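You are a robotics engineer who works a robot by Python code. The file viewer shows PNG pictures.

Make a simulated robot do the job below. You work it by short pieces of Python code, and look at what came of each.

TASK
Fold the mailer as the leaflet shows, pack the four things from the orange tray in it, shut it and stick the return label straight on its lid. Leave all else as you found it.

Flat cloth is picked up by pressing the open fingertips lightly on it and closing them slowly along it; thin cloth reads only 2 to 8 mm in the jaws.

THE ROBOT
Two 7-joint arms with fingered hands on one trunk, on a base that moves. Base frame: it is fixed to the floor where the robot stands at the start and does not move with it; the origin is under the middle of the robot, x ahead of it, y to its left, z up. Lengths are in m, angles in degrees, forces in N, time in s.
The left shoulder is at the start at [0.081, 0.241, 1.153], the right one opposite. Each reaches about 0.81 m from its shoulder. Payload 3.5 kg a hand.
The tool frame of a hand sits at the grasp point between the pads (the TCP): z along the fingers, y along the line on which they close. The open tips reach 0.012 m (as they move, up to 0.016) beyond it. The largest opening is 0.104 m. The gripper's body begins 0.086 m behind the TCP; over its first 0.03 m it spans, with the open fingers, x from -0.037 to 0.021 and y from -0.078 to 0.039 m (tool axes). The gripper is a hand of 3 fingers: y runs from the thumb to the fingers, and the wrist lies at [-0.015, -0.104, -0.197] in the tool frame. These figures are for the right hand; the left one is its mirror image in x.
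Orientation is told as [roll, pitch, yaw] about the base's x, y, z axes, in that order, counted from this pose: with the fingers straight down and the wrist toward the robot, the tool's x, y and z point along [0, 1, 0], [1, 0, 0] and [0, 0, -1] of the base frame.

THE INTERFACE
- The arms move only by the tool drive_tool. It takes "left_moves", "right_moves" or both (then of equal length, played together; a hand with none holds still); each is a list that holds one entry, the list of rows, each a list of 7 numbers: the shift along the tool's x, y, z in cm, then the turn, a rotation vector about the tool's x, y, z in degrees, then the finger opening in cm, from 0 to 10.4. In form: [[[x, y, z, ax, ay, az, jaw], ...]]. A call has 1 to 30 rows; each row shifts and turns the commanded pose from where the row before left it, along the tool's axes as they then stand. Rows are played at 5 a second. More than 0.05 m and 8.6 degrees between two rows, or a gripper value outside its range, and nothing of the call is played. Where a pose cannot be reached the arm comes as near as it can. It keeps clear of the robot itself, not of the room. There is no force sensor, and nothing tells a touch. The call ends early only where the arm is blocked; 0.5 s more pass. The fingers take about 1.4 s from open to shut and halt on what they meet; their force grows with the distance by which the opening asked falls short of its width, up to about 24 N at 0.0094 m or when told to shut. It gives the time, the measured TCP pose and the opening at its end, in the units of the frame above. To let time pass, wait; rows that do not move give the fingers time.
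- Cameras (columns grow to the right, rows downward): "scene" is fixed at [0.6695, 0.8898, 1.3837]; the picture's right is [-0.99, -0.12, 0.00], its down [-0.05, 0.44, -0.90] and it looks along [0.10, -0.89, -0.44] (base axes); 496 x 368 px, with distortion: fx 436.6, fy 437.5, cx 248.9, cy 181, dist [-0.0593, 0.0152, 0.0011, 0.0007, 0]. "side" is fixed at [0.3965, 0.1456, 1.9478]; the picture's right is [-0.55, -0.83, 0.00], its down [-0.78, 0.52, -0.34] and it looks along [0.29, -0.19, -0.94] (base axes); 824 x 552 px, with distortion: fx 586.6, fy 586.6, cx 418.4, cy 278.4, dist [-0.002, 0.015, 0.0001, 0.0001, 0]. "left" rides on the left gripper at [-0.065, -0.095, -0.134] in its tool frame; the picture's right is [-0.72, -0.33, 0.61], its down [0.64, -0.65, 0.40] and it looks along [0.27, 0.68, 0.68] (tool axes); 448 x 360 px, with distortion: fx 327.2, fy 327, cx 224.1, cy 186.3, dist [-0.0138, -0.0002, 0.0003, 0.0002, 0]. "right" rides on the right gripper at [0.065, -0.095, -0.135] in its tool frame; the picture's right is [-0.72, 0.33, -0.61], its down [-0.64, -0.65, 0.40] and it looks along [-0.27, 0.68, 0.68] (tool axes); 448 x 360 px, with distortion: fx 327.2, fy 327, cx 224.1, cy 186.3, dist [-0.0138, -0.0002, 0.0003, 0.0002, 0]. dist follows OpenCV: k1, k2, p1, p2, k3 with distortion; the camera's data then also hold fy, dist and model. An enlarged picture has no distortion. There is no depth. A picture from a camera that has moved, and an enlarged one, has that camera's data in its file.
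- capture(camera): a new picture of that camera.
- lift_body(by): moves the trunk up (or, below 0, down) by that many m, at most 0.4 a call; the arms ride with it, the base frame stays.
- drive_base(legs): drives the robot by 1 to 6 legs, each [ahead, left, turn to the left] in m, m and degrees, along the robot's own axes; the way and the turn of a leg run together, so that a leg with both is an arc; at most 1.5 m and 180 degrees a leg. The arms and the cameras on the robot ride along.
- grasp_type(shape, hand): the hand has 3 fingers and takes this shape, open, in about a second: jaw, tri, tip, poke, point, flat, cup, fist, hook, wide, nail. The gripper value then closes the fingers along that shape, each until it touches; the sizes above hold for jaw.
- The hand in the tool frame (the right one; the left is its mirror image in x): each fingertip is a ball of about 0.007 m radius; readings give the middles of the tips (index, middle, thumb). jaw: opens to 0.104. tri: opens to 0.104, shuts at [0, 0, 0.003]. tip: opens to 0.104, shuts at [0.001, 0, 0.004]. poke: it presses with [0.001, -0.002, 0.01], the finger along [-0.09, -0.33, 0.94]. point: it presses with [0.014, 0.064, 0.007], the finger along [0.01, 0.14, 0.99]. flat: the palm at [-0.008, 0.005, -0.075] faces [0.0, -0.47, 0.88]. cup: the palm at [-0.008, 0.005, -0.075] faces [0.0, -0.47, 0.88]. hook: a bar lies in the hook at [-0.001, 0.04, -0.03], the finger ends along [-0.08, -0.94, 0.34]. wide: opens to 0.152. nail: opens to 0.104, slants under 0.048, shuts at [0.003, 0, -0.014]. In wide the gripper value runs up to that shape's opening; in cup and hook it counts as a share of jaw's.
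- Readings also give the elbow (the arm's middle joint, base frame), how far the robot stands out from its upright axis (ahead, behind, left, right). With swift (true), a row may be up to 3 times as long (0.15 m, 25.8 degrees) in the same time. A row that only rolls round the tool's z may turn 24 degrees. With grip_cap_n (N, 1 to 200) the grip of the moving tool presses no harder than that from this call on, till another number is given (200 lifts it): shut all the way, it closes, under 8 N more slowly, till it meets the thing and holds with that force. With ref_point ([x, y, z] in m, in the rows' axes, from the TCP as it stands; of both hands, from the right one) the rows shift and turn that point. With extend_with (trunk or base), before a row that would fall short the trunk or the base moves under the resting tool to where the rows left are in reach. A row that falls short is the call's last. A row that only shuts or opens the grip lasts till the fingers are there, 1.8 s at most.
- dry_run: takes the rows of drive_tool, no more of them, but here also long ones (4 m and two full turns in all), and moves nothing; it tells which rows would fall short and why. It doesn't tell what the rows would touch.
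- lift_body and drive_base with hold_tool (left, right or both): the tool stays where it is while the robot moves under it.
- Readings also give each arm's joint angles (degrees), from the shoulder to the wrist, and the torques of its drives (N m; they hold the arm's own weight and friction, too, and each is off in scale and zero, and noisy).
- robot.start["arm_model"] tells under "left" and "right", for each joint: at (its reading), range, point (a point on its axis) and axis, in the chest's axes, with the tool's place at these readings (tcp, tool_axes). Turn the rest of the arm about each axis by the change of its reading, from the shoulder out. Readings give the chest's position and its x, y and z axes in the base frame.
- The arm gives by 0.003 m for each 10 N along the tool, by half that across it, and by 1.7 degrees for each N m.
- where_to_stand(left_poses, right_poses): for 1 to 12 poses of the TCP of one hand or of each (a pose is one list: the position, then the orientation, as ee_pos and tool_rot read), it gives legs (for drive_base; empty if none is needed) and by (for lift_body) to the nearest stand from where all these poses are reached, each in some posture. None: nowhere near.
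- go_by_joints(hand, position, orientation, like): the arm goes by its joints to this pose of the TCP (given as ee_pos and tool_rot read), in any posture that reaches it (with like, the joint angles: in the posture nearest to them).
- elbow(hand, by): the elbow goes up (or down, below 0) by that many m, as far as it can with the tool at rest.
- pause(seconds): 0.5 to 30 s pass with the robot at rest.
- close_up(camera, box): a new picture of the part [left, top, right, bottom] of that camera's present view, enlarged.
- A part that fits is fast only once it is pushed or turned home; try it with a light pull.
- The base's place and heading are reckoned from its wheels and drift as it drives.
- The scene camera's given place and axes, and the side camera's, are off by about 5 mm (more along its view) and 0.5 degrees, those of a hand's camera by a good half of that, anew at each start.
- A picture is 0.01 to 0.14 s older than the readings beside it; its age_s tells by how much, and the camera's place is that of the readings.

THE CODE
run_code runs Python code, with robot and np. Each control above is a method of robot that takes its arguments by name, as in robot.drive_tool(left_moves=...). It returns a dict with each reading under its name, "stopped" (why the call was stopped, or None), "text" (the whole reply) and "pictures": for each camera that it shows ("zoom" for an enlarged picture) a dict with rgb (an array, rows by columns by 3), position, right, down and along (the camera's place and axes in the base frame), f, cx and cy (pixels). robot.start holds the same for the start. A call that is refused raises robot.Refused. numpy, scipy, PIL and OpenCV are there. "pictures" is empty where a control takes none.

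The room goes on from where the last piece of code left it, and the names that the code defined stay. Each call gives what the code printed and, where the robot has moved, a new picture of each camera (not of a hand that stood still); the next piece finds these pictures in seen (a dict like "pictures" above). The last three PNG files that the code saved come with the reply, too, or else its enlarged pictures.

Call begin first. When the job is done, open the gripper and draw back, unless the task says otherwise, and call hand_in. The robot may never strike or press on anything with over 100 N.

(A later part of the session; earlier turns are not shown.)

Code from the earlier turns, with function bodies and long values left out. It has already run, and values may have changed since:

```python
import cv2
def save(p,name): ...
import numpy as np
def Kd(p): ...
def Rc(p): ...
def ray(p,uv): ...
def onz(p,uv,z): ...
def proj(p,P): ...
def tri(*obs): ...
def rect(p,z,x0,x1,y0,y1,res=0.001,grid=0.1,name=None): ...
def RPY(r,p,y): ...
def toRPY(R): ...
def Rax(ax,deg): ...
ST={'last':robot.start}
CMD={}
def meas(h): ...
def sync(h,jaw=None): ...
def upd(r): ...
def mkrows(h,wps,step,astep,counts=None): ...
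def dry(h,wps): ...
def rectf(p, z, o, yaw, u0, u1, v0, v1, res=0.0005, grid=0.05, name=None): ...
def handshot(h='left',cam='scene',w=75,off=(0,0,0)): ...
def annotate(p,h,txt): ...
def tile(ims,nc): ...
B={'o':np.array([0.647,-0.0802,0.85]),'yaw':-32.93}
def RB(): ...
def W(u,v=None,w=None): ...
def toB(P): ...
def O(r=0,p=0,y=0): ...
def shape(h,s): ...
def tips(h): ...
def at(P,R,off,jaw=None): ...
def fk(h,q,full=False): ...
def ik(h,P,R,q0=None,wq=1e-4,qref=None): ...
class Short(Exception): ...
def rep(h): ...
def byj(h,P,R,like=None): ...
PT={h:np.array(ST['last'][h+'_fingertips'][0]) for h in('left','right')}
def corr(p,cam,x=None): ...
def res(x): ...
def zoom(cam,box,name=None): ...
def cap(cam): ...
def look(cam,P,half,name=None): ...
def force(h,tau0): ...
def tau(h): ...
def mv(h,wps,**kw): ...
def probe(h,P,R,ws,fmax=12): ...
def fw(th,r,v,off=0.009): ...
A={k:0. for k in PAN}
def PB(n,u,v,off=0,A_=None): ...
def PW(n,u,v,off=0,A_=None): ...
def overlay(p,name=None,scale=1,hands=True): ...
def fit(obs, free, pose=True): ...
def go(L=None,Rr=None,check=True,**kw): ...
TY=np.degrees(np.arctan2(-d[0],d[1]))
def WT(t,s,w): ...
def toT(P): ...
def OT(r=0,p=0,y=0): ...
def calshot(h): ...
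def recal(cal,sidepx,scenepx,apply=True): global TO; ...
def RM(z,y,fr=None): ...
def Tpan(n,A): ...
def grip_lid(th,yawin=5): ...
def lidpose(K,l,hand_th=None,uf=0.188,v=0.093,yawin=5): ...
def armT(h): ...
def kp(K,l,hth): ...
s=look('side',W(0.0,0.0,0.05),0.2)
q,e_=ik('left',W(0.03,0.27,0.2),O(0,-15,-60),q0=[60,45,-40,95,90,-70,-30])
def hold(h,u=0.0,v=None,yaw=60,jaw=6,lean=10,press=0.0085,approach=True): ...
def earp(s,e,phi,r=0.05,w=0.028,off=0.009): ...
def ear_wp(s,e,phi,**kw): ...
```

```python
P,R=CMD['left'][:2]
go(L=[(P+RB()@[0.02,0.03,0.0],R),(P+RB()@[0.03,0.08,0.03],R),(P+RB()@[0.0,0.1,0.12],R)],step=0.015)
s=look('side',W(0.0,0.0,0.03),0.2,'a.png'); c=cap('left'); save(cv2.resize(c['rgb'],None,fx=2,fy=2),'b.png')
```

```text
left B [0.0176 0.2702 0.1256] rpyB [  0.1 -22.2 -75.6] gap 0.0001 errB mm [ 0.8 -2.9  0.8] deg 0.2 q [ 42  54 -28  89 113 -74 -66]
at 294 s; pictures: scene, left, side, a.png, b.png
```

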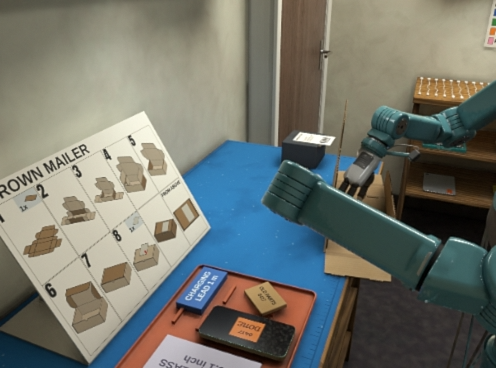

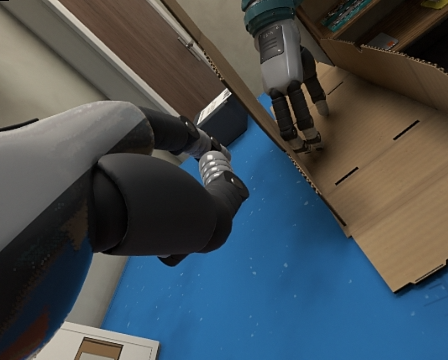

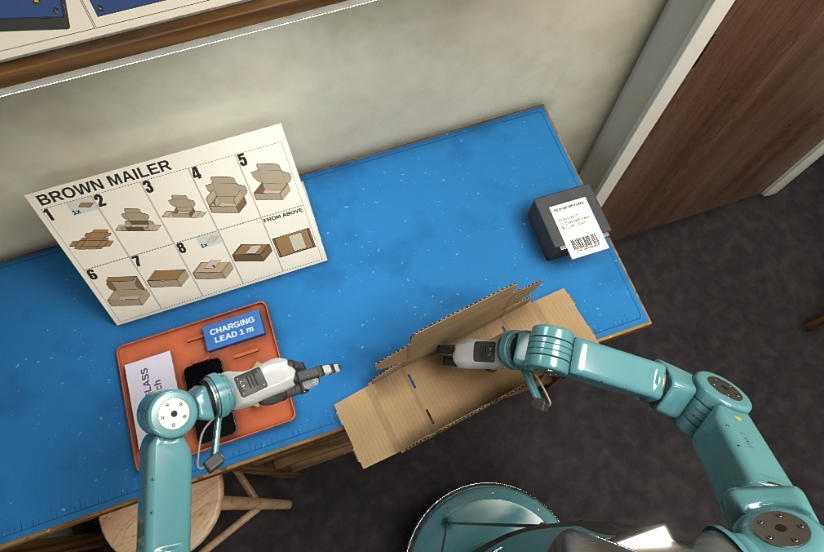

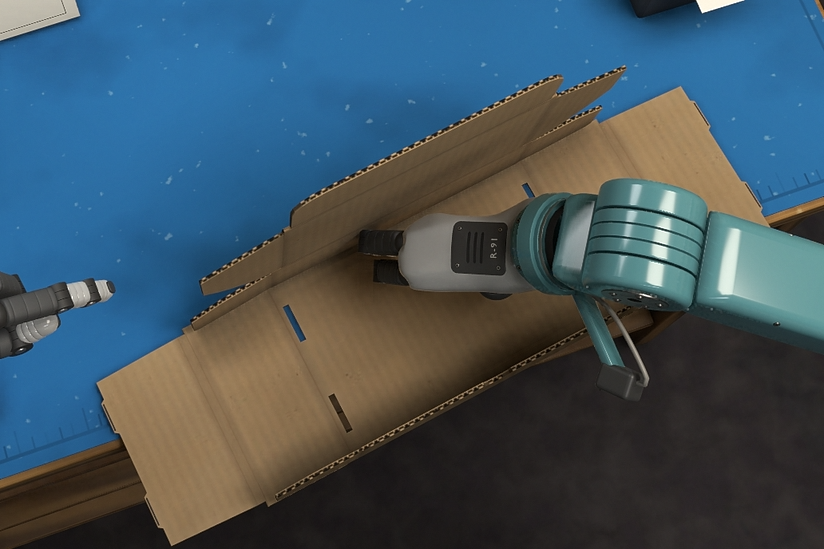

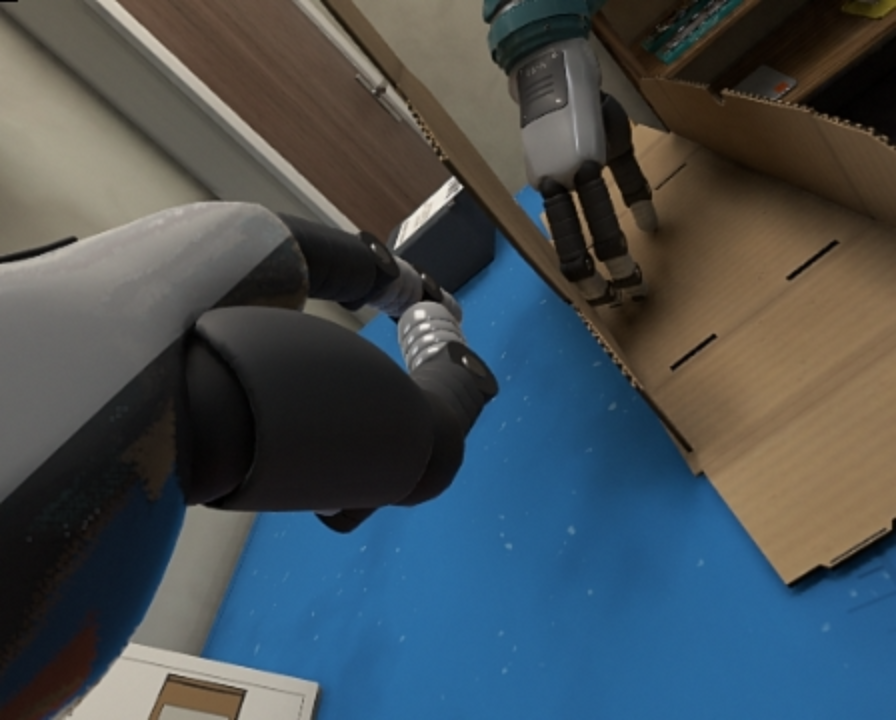

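```python
fit([(s,(294,323),'base',.0365,.1015),(s,(341,413),'base',-.0365,.1015),(s,(97,383),'base',.063,.248),(s,(171,546),'base',-.063,.248),(s,(681,87),'base',.063,-.248),(s,(200,281),'lid',.243,.155),(s,(626,67),'lid',.243,-.155),(s,(268,274),'K',.136,.105),(s,(360,445),'F',-.136,.105),(s,(193,323),'EKL',.118,.169)],['K','lid','F','EKL'])
overlay(s,'a.png'); print(toT(B['o']),B['yaw']-TY)
go(L=[(W(-0.02,0.24,0.15),O(0,-5,-40))])
shape('left','jaw')
print(dry('left',[(W(-0.069,0.15,0.13),O(0,0,-10),4),(W(-0.069,0.075,0.11),O(0,0,0),4),(W(-0.069,0.075,0.04),O(0,0,0),4)]))
print(toB(cap('right')['position']),toB(meas('right')[0]))
```

```text
B [ 0.511 -0.056  0.854] -6.95 {'K': 94.2, 'lid': -0.8, 'F': 91.4, 'EKL': 4.3} res mm [0.  0.6 0.5 0.3 0.5 0.1 0.5 2.2 0.5 0.8]
[0.0123 0.3632 0.    ] 9.190404901374968
DRY left left hand would fall short: row 1 (row 1: joint 4 at its end (1 is at the shoulder); short by 0.011 m and 4.0 degrees; the last pose is in reach with the trunk moved by 0.05 m; with extend_with the robot looks for a place from which the rows are in reach)
left fingertips at the last pose, as now bent (base frame): [[0.553, 0.128, 1.01], [0.519, 0.199, 1.062], [0.527, 0.151, 1.034]]
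Traceback (most recent call last):
  File "code59", line 4, in <module>
    go(L=[(W(-0.02,0.24,0.15),O(0,-5,-40))])
    ~~^^^^^^^^^^^^^^^^^^^^^^^^^^^^^^^^^^^^^^
  File "code30", line 12, in go
    print('DRY',h,t); raise Short()
                      ^^^^^^^^^^^^^
Short
at 294 s; pictures: scene, side, a.png
```

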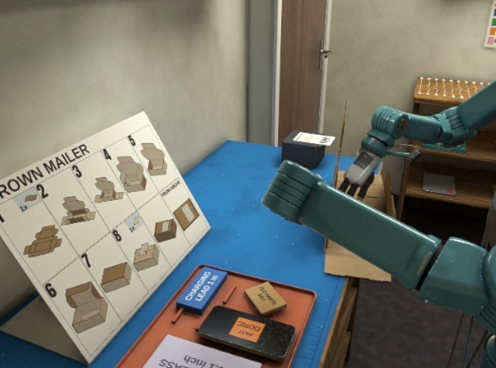

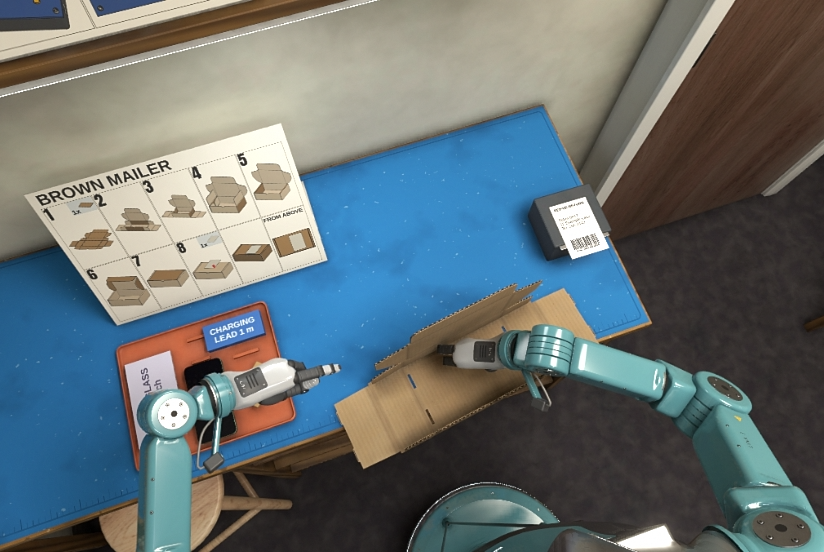

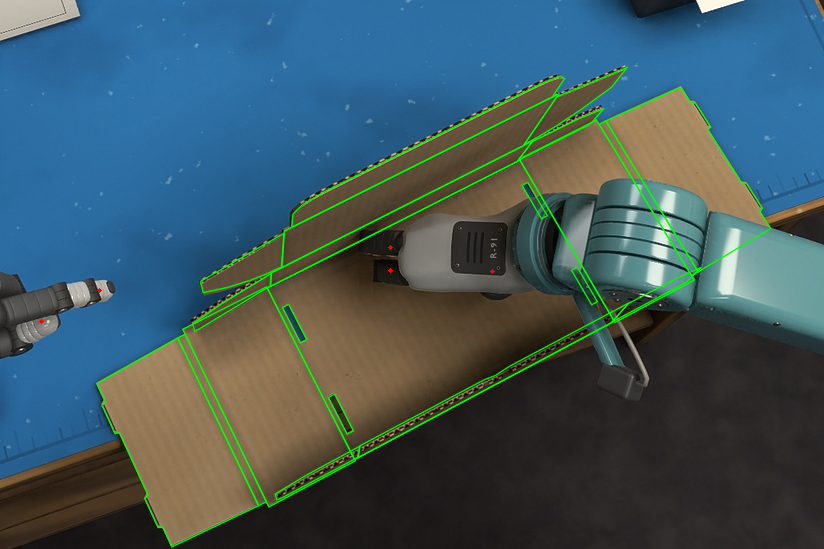

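```python
go(L=[(W(0.05,0.3,0.16),O(0,-15,-75))])
def drag(h,newo,newyaw,dz=0.0,step=0.004):
    P,R=CMD[h][:2]; Rz=Rax([0,0,1],newyaw-B['yaw']); P1=np.array(newo)+Rz@(P-B['o']); P1[2]=P[2]+dz
    mv(h,[(P1,Rz@R)],step=step,astep=1.5); B['o']=np.array(newo); B['yaw']=newyaw
P,R=CMD['right'][:2]; go(Rr=[(P+[0,0,0.002],R)])
drag('right',WT(0.055,0.375,0),TY-1)
s=look('side',W(0.0,0.0,0.03),0.2); overlay(s,'a.png');
```

```text
left B [0.0509 0.2972 0.1593] rpyB [  0.1 -15.3 -74.9] gap 0.0001 errB mm [ 0.9 -2.8 -0.7] deg 0.3 q [ 32  72 -24 112 111 -58 -45]
right B [ 0.0228 -0.0127  0.0145] rpyB [-10.1  -0.6  58. ] gap 0.0603 errB mm [-0.2  0.2  4. ] deg 0.7 q [ 41  26 -53 109  41 -68 -11]
right B [ 0.0625 -0.0097  0.0139] rpyB [-9.8 -0.6 48. ] gap 0.0601 errB mm [-2.   2.3  3.4] deg 0.8 q [ 44  21 -52 101  35 -69  -4]
at 298 s; pictures: scene, right, left, side, a.png
```

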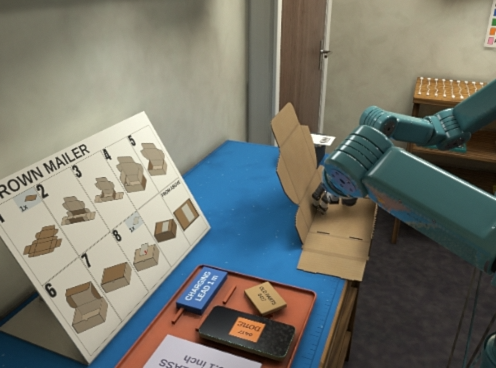

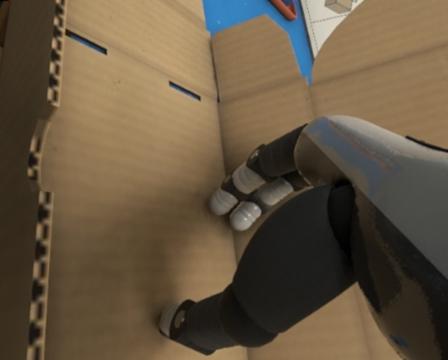

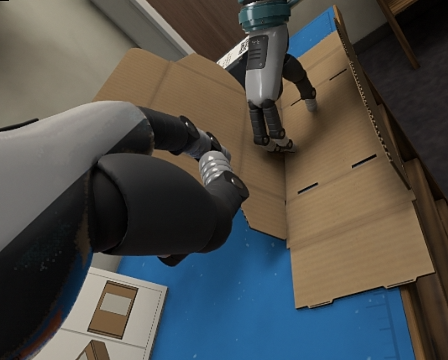

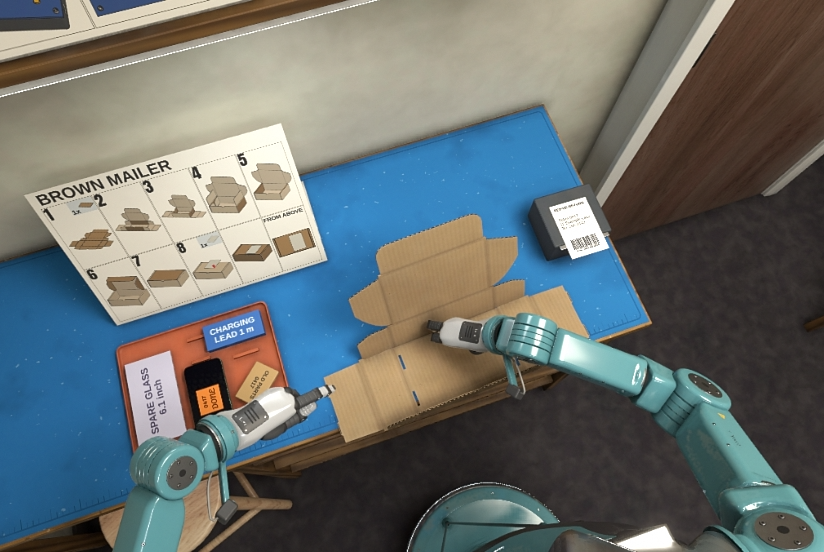

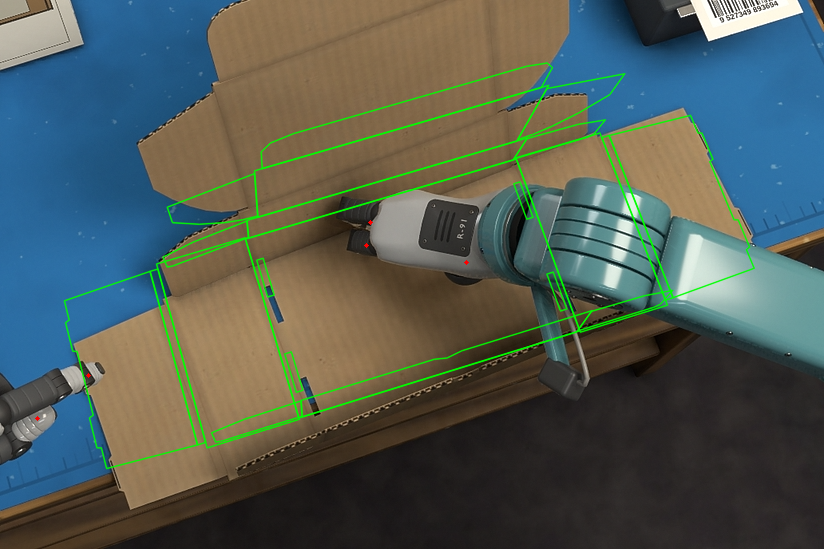

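```python
P,R=CMD['right'][:2]
go(Rr=[(P+[0,0,0.012],R),(P+RB()@[-0.03,0,0.02],R),(P+RB()@[-0.04,-0.02,0.1],R),(P+RB()@[-0.05,-0.2,0.13],O(0,-5,55))],step=0.012)
s=look('side',W(0.0,0.0,0.03),0.2,'a.png');
```

```text
right B [-0.0264 -0.2129  0.1425] rpyB [-0.1 -4.9 55.2] gap 0.0606 errB mm [0.6 0.1 2. ] deg 0.3 q [ 33  54 -17 121  77 -76 -13]
at 304 s; pictures: scene, right, side, a.png
```

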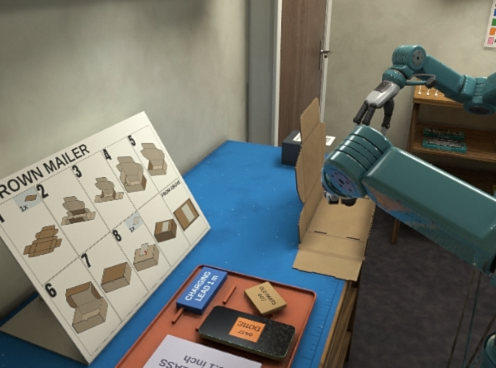

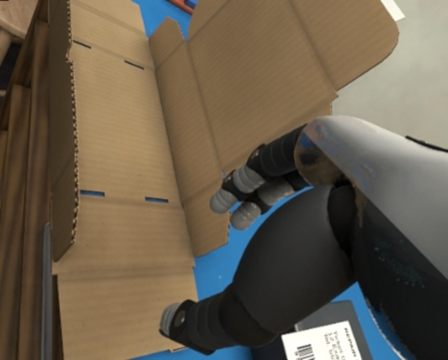

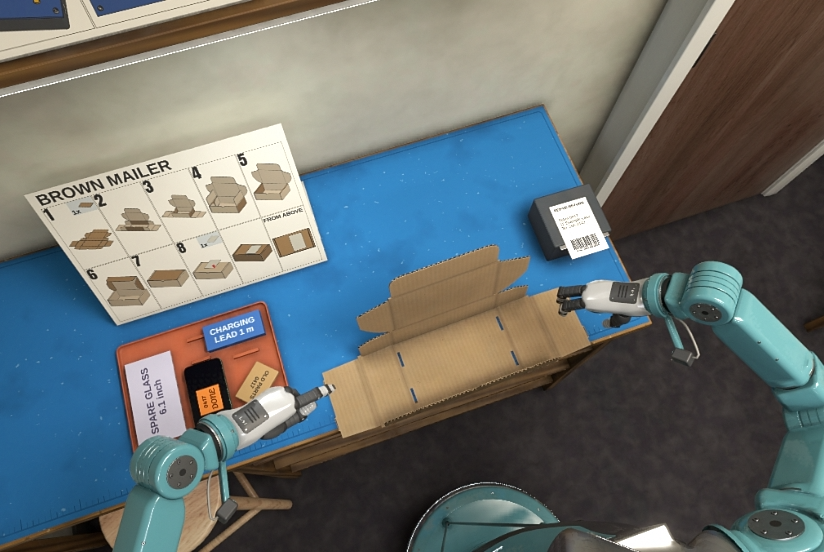

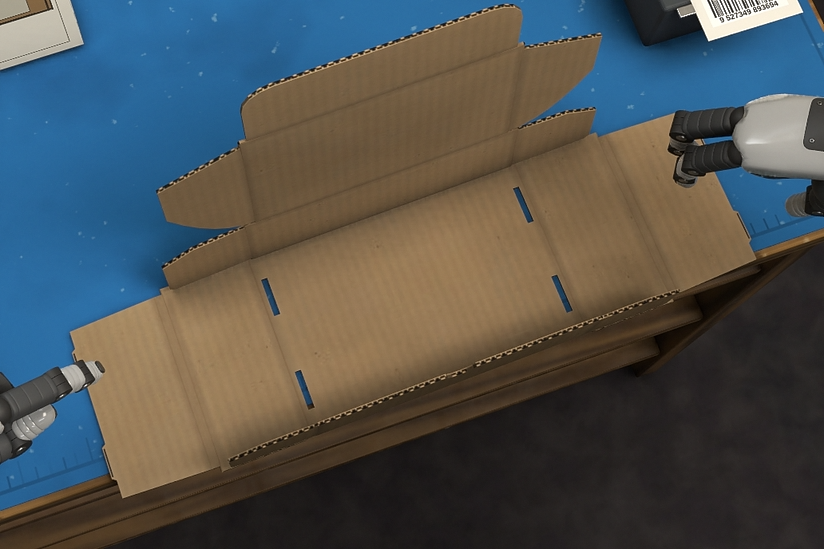

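```python
fit([(s,(523,205),'base',.0365,-.1015),(s,(562,293),'base',-.0365,-.1015),(s,(271,297),'base',.0365,.1015),(s,(305,389),'base',-.0365,.1015),(s,(70,330),'base',.063,.248),(s,(123,498),'base',-.063,.248),(s,(755,258),'base',-.063,-.248),(s,(156,192),'lid',.243,.155),(s,(601,34),'lid',.243,-.155),(s,(238,142),'lid',.271,.097),(s,(241,227),'K',.136,.105),(s,(518,128),'K',.136,-.105),(s,(311,424),'F',-.136,.105),(s,(595,320),'F',-.136,-.105),(s,(163,266),'EKL',.118,.169)],['K','lid','F','EKL'])
overlay(s,'a.png'); print(toT(B['o']),B['yaw']-TY)
```

```text
B [ 0.5466 -0.0546  0.854 ] -13.88 {'K': 84.3, 'lid': -1.0, 'F': 88.7, 'EKL': 1.3} res mm [0.6 0.9 1.6 1.5 1.6 1.7 1.3 0.9 0.6 0.3 1.7 0.2 2.9 4.7 1.8]
[0.0461 0.3744 0.    ] 2.265556691520718
at 304 s; pictures: a.png
```

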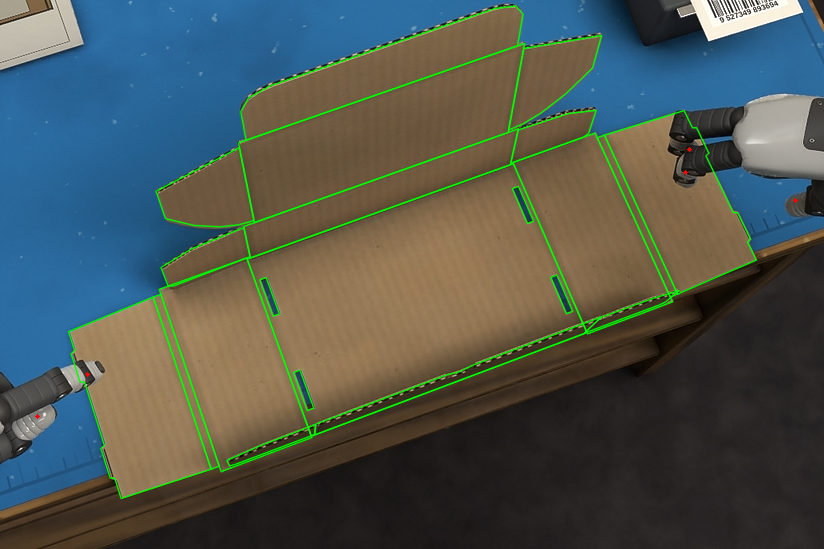

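```python
go(Rr=[(W(-0.02,-0.3,0.16),O(0,-10,55))])
go(L=[(W(0.08,0.28,0.2),O(0,-15,-70))]); shape('left','jaw'); go(L=[(None,None,3.5)])
P,R=lidpose(84.3,-1,uf=0.166,v=0.099,yawin=-22)
Pa=P-R[:,2]*0.13+[0,0,0.05]
q,e_=ik('left',Pa,R,q0=[34,57,-12,107,104,-48,38]); print(q,e_)
byj('left',Pa,R,like=q)
go(L=[(P-R[:,2]*0.09,R)]); overlay(cap('left'),'a.png',2)
go(L=[(P,R)],step=0.012); overlay(cap('left'),'b.png',2);
```

```text
right B [-0.0206 -0.3002  0.1613] rpyB [ 0.2 -9.9 55. ] gap 0.0606 errB mm [-0.6 -0.2  1.3] deg 0.2 q [ 25  61  -4 108  95 -75 -36]
left B [0.0822 0.2793 0.2004] rpyB [ -0.1 -15.3 -69.8] gap 0.0001 errB mm [ 2.2 -0.7  0.4] deg 0.3 q [ 59  51 -32  87 102 -77 -46]
left B [0.0821 0.2795 0.2003] rpyB [  0.  -15.3 -69.7] gap 0.0351 errB mm [ 2.1 -0.5  0.3] deg 0.4 q [ 58  51 -32  87 102 -77 -46]
[ 33.8  51.3 -21.3 100.6  95.  -46.6  43.1] 0.0
left B [0.085  0.2201 0.196 ] rpyB [-67.6   6.5  -0. ] gap 0.035 errB mm [0.2 0.5 0.2] deg 0.5 q [ 37  56 -28 101  99 -42  42]
left B [0.0848 0.181  0.1318] rpyB [-68.4   6.8  -0.1] gap 0.035 errB mm [ 1.7 -1.5  0.9] deg 0.4 q [ 33  48 -32  98  94 -36  39]
left B [0.0797 0.099  0.0992] rpyB [-68.3   6.9  -0.1] gap 0.035 errB mm [ 0.6 -0.   1.7] deg 0.4 q [ 34  38 -40  98  74 -31  52]
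at 316 s; pictures: scene, right, left, side, a.png, b.png
```

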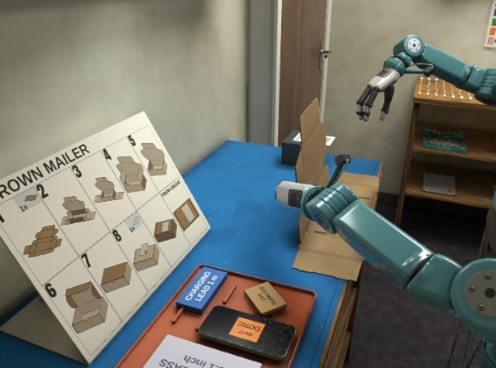

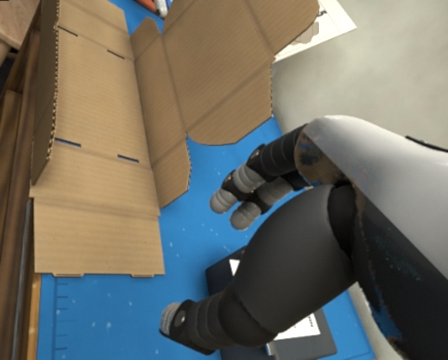

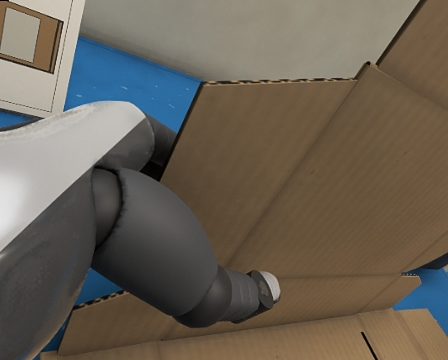

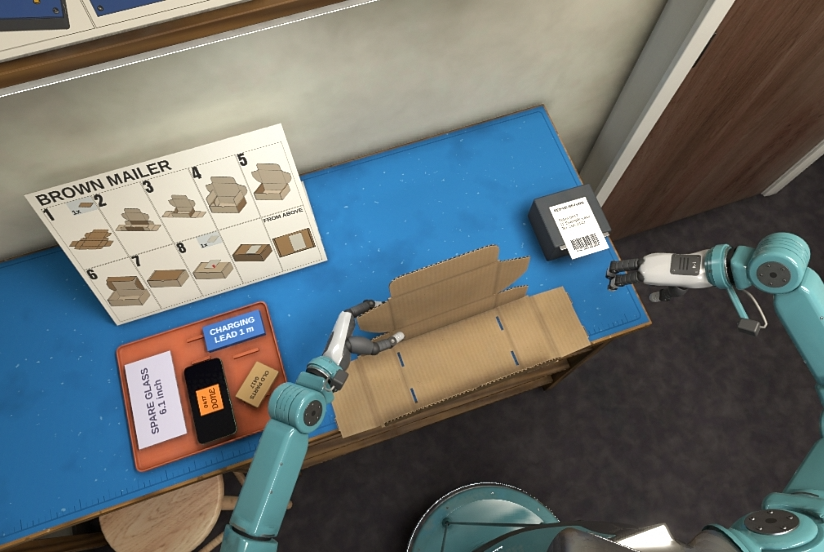

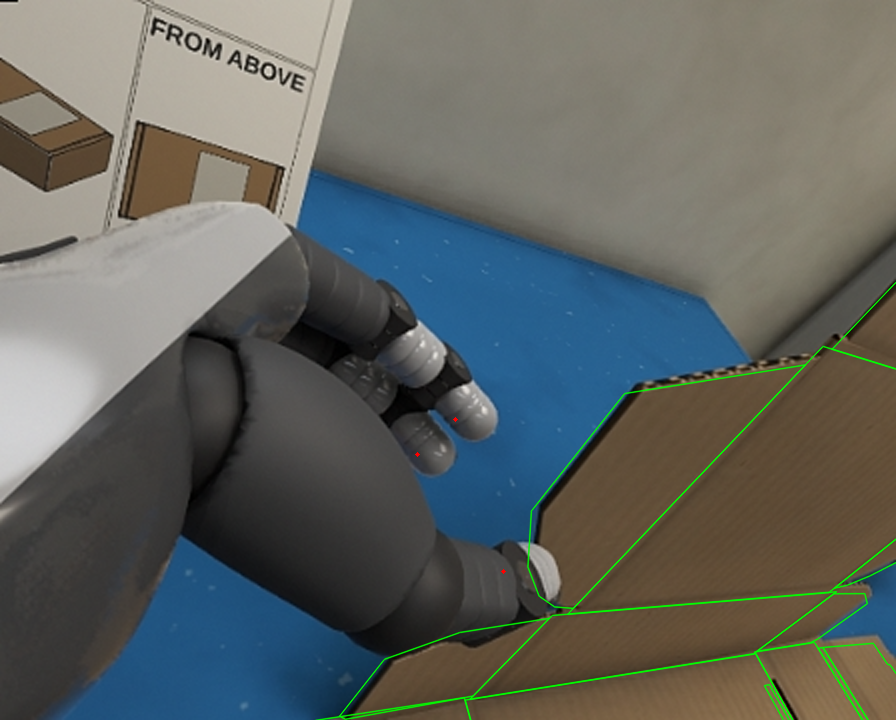

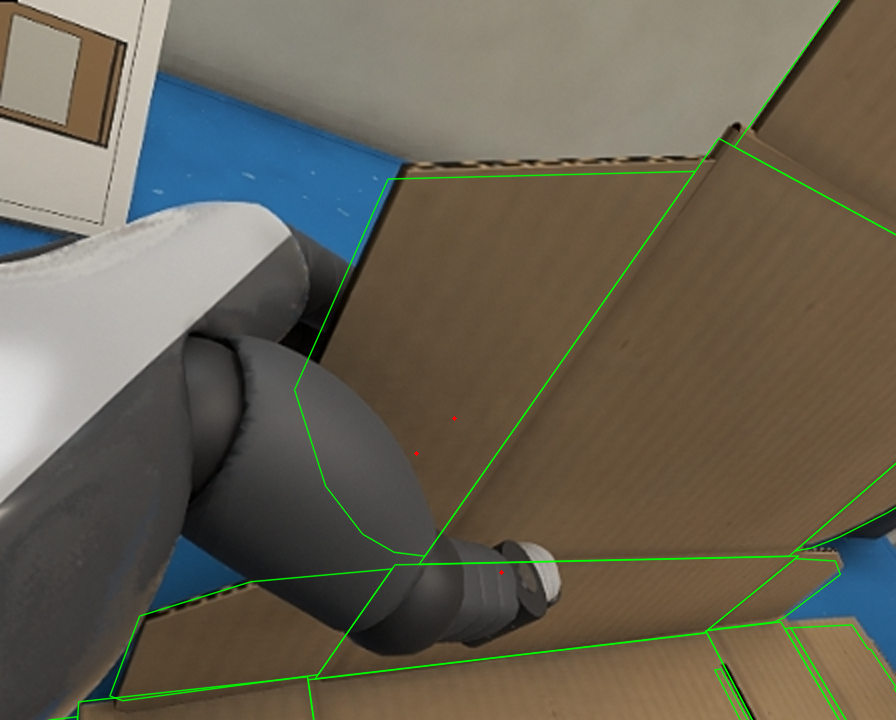

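```python
def kp(K,l=0,pre=0.004,fwd=0.0):
    P,R=lidpose(K,l,uf=0.166,v=0.099,yawin=-22,hand_th=np.interp(K,[80,100,138],[80,98,115])); return (P+RB()@[-fwd,0,-pre],R)
go(L=[(None,None,0)],grip_cap_n=24)
def overK(Kmax,Kback):
    go(L=[kp(Kback,-1)],step=0.002,quiet=True)
    go(L=[kp(K,0) for K in np.linspace(Kback,Kmax,5)[1:]],step=0.004,astep=2)
    s1=look('side',W(0.0,0.0,0.05),0.2); A.update(K=Kmax,lid=0); overlay(s1,'a.png')
    go(L=[kp(K,0) for K in np.linspace(Kmax,Kback+2,5)[1:]]+[kp(Kback+2,0,pre=0)],step=0.004,astep=2,quiet=True)
    go(L=[(None,None,3.5)],quiet=True)
    s2=look('side',W(0.0,0.0,0.05),0.2); A.update(K=Kback+2,lid=0); overlay(s2,'b.png')
    return s1,s2
s1,s2=overK(120,84)
```

```text
left B [0.0799 0.0991 0.0991] rpyB [-68.3   6.9  -0.1] gap 0.0003 errB mm [0.8 0.1 1.6] deg 0.4 q [ 34  38 -40  98  74 -31  52]
left B [0.02   0.0974 0.0865] rpyB [-68.7 -17.5   0.2] gap 0.0003 errB mm [-0.5 -1.6  5.5] deg 0.9 q [ 33  50 -61 107  85   8  27]
at 328 s; pictures: scene, left, side, a.png, b.png
```

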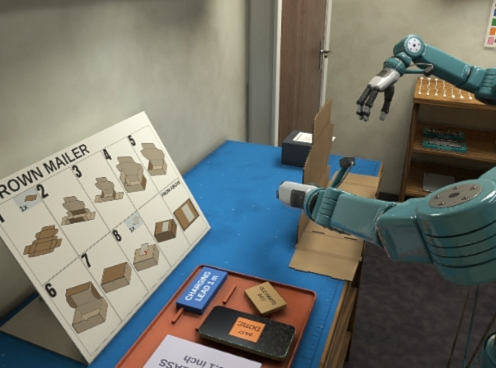

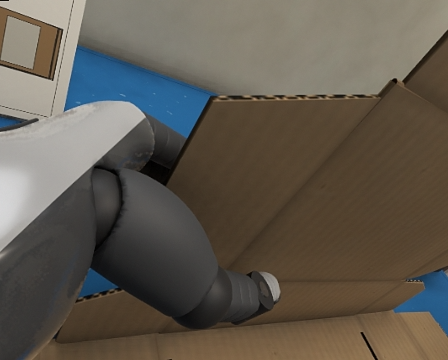

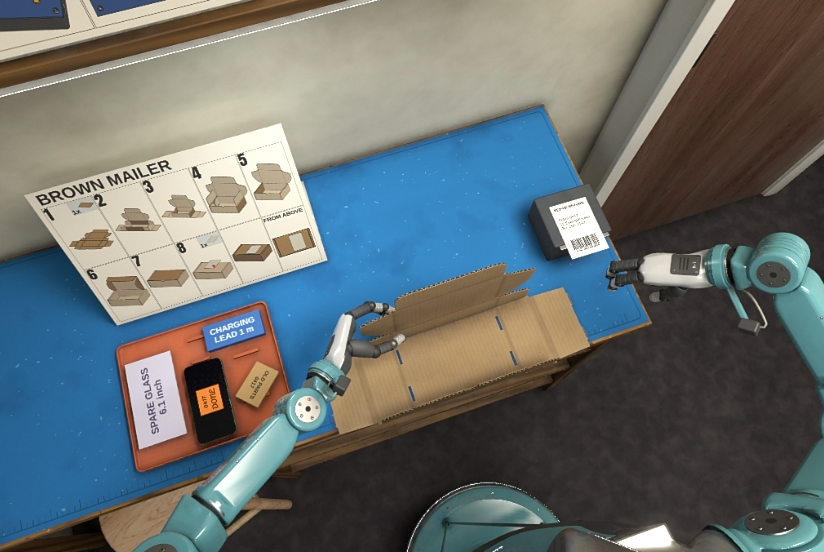

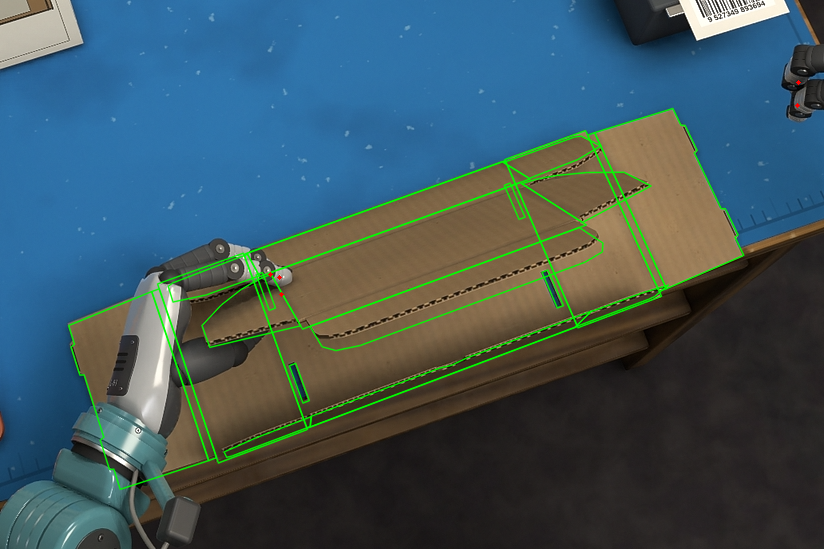

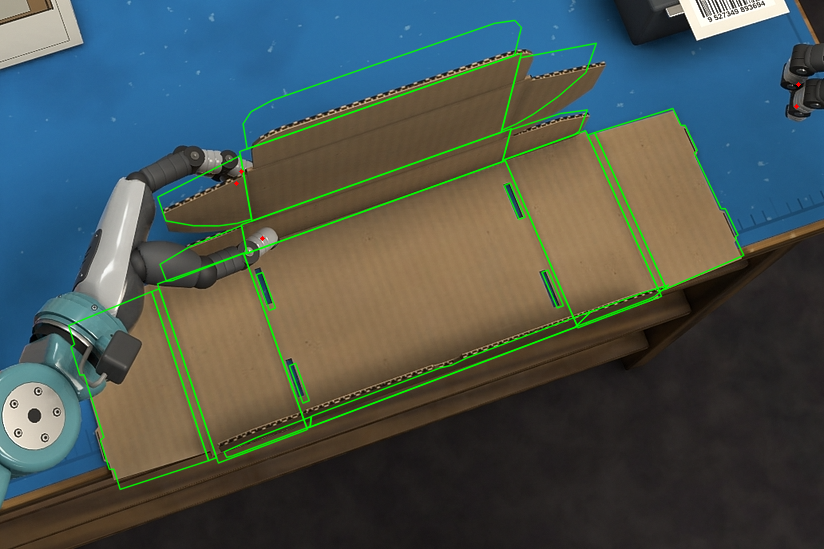

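```python
s=s2
fit([(s,(513,201),'base',.0365,-.1015),(s,(550,290),'base',-.0365,-.1015),(s,(263,288),'base',.0365,.1015),(s,(294,378),'base',-.0365,.1015),(s,(114,478),'base',-.063,.248),(s,(741,258),'base',-.063,-.248),(s,(675,112),'base',.063,-.248),(s,(163,212),'lid',.243,.155),(s,(606,62),'lid',.243,-.155),(s,(513,131),'K',.136,-.105),(s,(300,412),'F',-.136,.105),(s,(585,116),'EKR',.118,-.169)],['K','lid','F'])
overlay(s,'a.png'); print(toT(B['o']),B['yaw']-TY)
P,R=CMD['left'][:2]
go(L=[(P-R[:,2]*0.1,R),(P-R[:,2]*0.14+[0,0,0.06],R)],step=0.015)
q,e_=ik('left',W(0.06,0.27,0.18),O(0,-15,-65),q0=[60,45,-40,95,90,-70,-30]); print(q,e_)
byj('left',W(0.06,0.27,0.18),O(0,-15,-65),like=q)
shape('left','point')
```

```text
B [ 0.549  -0.0535  0.854 ] -15.04 {'K': 88.6, 'lid': 3.9, 'F': 89.2} res mm [0.1 0.8 1.5 0.4 2.  1.3 1.2 1.3 1.4 1.  2.9 3. ]
[0.0481 0.3762 0.    ] 1.1009055380272823
left B [0.0738 0.2288 0.2106] rpyB [-68.4   4.8   1.2] gap 0.0363 errB mm [0.6 0.2 0.6] deg 0.5 q [ 73  71 -78 102 135 -22  21]
[ 53.1  54.5 -32.1  94.6  99.8 -69.8 -40.7] 0.0
left B [0.0595 0.2709 0.1785] rpyB [ -0.1 -15.1 -65.1] gap 0.0363 errB mm [-0.5  0.9 -1.5] deg 0.2 q [ 52  54 -31  95 100 -70 -41]
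at 335 s; pictures: scene, left, side, a.png
```

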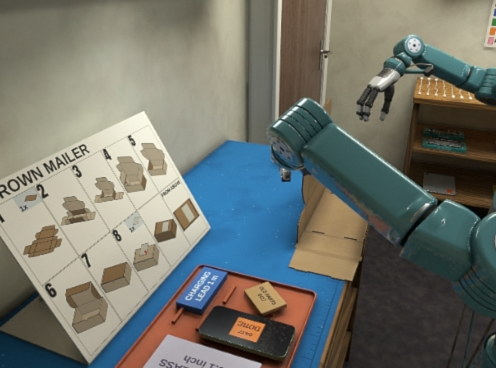

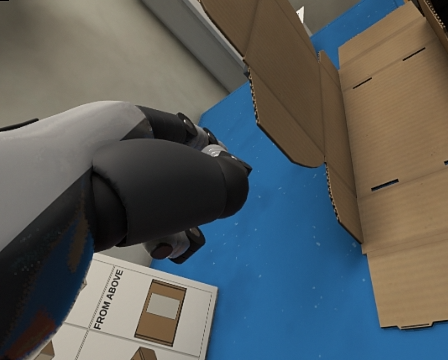

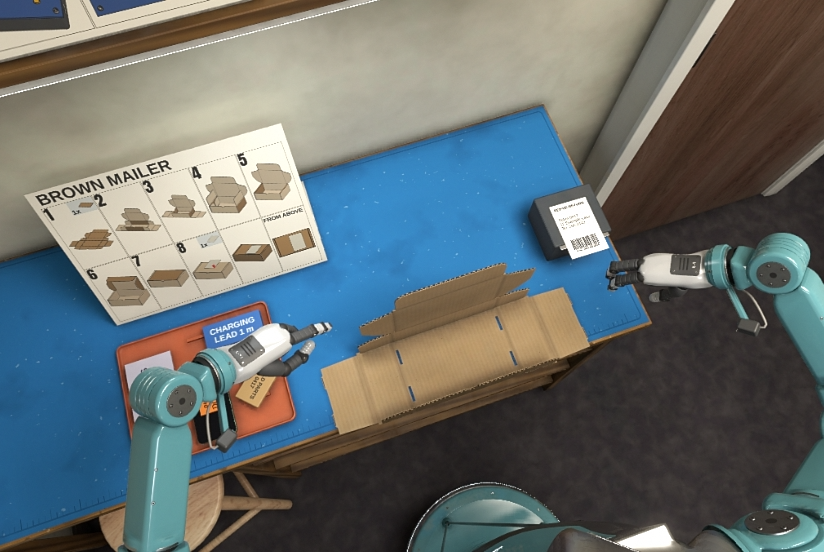

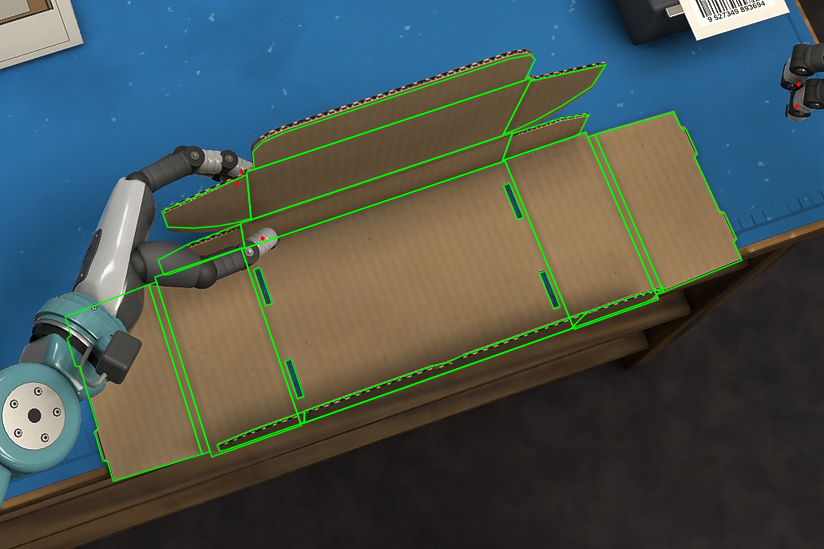

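```python
def hold2(h,v,u=0.0,jaw=10.0,press=0.006,first=None):
    R=O(0,0,0)
    mv(h,([] if first is None else first)+[(W(-0.012,v,0.11),R,6.5)],quiet=True)
    mv(h,[(W(-0.008,v,0.05),R,6.5),(W(-0.003,v,0.025),R,7.5),(W(u,v,0.02),R,jaw)],step=0.012,quiet=True); upd(robot.pause(seconds=0.5)); t0=tau(h)
    mv(h,[(W(u,v,press),R,jaw)],step=0.004); print('hold force',force(h,t0),'tips',toB(tips(h)).round(3).tolist())
hold2('right',0.015,first=[(W(-0.015,-0.12,0.13),O(0,0,25),6.5)])
s=look('side',W(0.0,0.0,0.03),0.2); overlay(s,'a.png'); overlay(cap('left'),'b.png',2); print(ST['last']['left_fingertips'])
```

```text
right B [0.0009 0.016  0.0123] rpyB [ 0.1 -0.7  0.3] gap 0.0963 errB mm [0.9 1.  6.3] deg 0.8 q [ 50  13 -70 104  10 -93  70]
hold force [-1.6 -1.  11.8] tips [[0.058, 0.022, 0.01], [0.057, 0.005, 0.009], [-0.056, 0.016, 0.01]]
[[-0.014, 0.0628, 0.0001], [0.0101, -0.0071, -0.0575], [-0.0175, 0.031, -0.0272]]
at 342 s; pictures: scene, right, side, a.png, b.png
```

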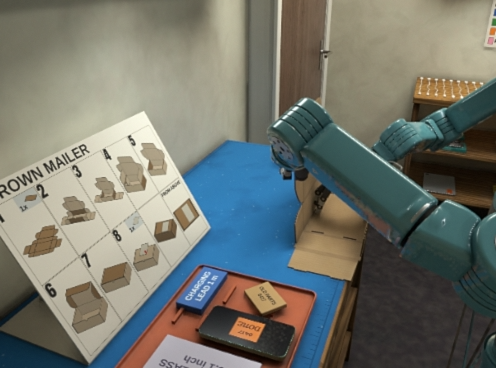

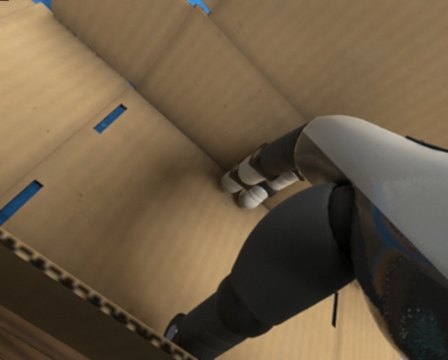

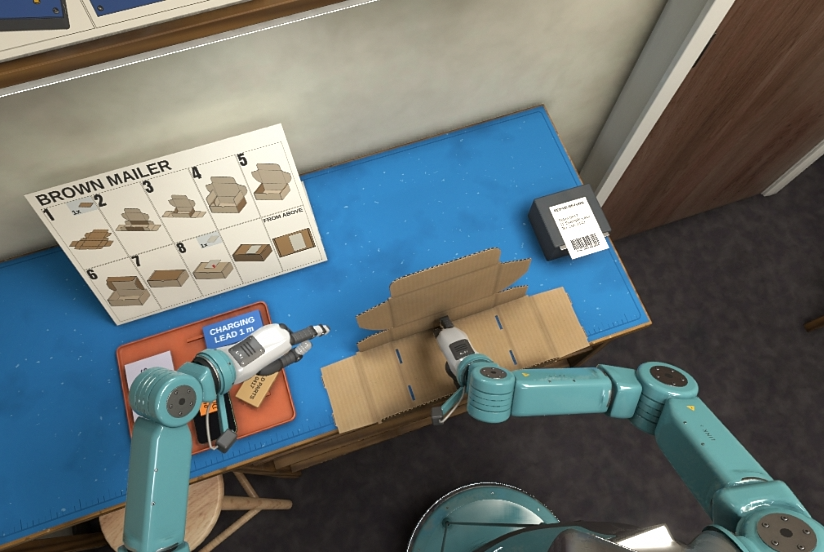

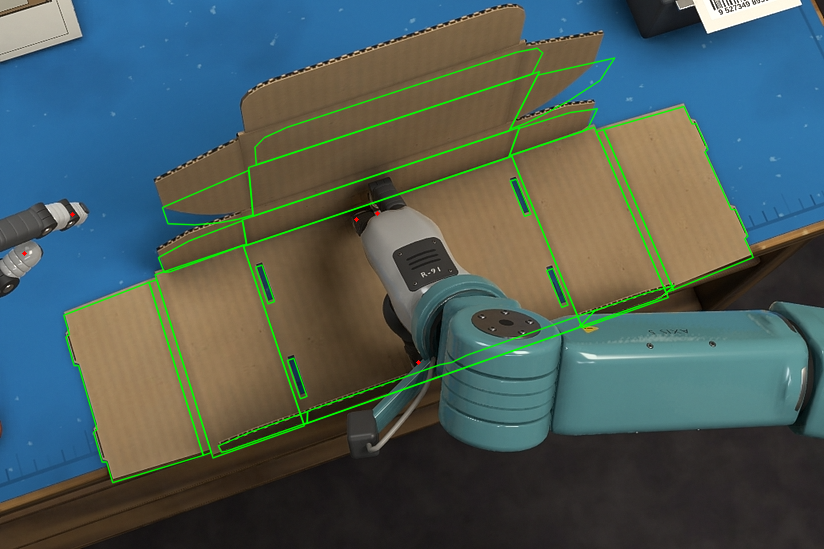

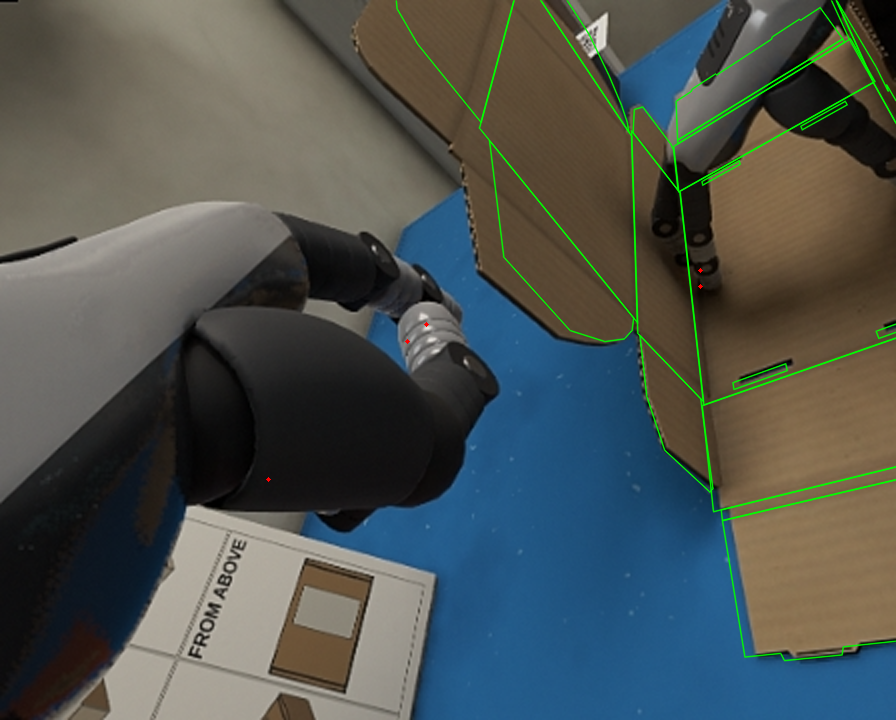

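```python
A.update(K=82,lid=3)
def earp(s,e,phi,r=0.05,w=0.024,off=0.009):
    f=np.radians(phi); u0=0.069+w/np.tan(np.radians(A['K' if e==1 else 'F']))
    return W(e*u0-e*r*np.sin(f)+e*off*np.cos(f),s*0.105+s*r*np.cos(f)+s*off*np.sin(f),w)
def ear_wp(s,e,phi,**kw):
    h='left' if s==1 else 'right'
    yaw=np.interp(phi,[0,60,140],[76,76,75] if e==1 else [55,68,76])
    return at(earp(s,e,phi,**kw),O(0,-18,-s*yaw),PT[h])
go(L=[at(W(0.10,0.19,0.1),O(0,-18,-70),PT['left']),at(W(0.10,0.18,0.04),O(0,-18,-74),PT['left']),ear_wp(1,1,-16)],step=0.015)
go(L=[ear_wp(1,1,p) for p in range(0,46,15)],step=0.007)
A['EKL']=45; overlay(look('side',W(0.03,0.1,0.03),0.12),'a.png')
```

```text
left B [0.0933 0.21   0.0062] rpyB [  0.1 -17.8 -75.9] gap 0.0 errB mm [-0.4 -1.1  1.4] deg 0.3 q [ 48  33 -36  64  98 -68 -74]
left B [0.0417 0.2072 0.0065] rpyB [  0.  -17.9 -75.6] gap 0.0 errB mm [-0.5  0.   1.7] deg 0.5 q [ 38  40 -34  82  97 -63 -67]
at 348 s; pictures: scene, left, side, a.png
```

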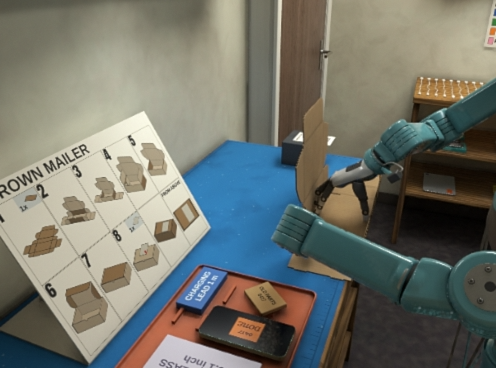

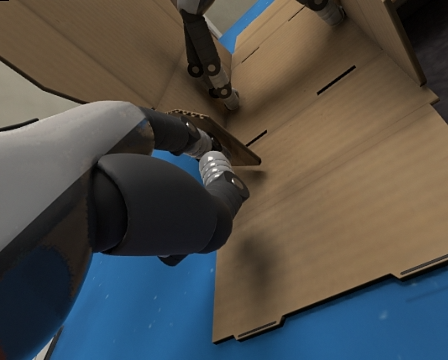

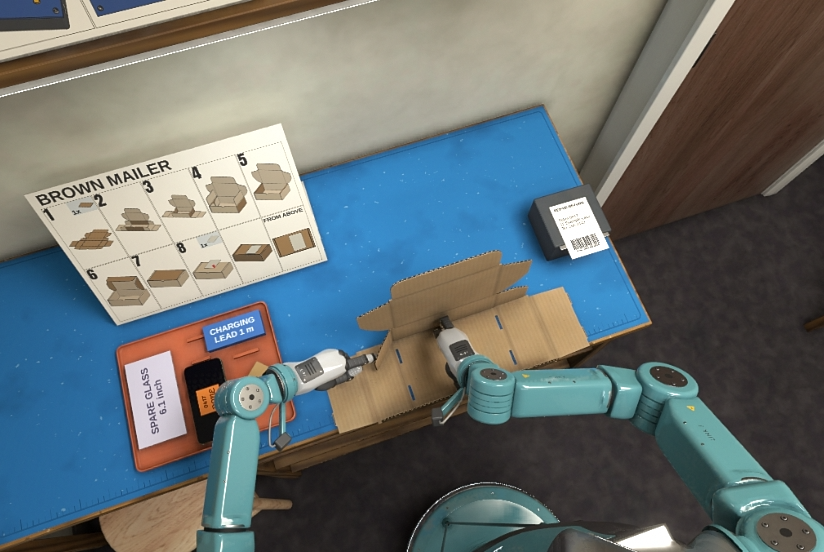

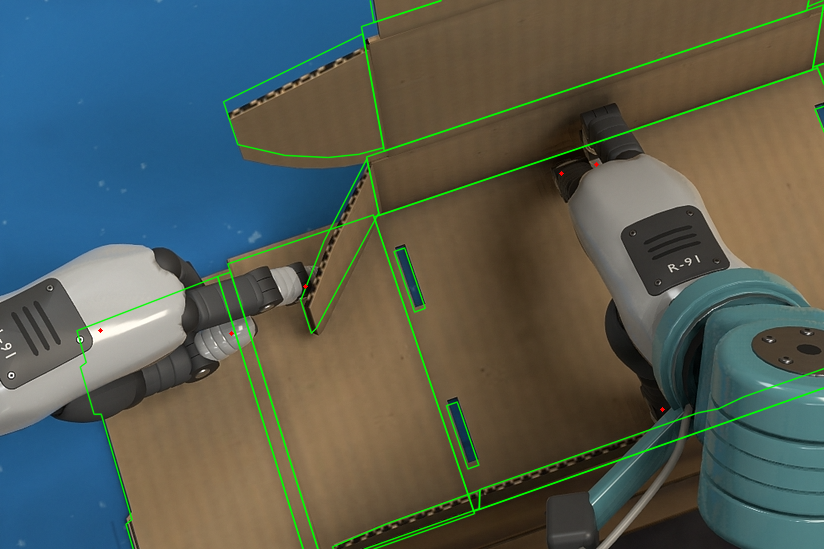

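```python
go(L=[ear_wp(1,1,p) for p in (60,75,90,105,120,132)],step=0.007)
A['EKL']=132; overlay(look('side',W(0.03,0.1,0.03),0.12),'a.png')
go(L=[ear_wp(1,1,p) for p in (115,95,75,65)],step=0.01)
A['EKL']=88; s=look('side',W(0.03,0.1,0.03),0.12); overlay(s,'b.png');
```

```text
left B [0.0285 0.1383 0.0068] rpyB [  0.1 -18.  -75.4] gap 0.0 errB mm [ 1.4 -0.4  2. ] deg 0.2 q [ 38  36 -40  90  89 -56 -55]
left B [0.0308 0.1952 0.0075] rpyB [  0.1 -18.1 -75.6] gap 0.0961 errB mm [1.2 0.4 2.7] deg 0.4 q [ 36  41 -36  86  96 -60 -64]
at 353 s; pictures: scene, left, side, a.png, b.png
```

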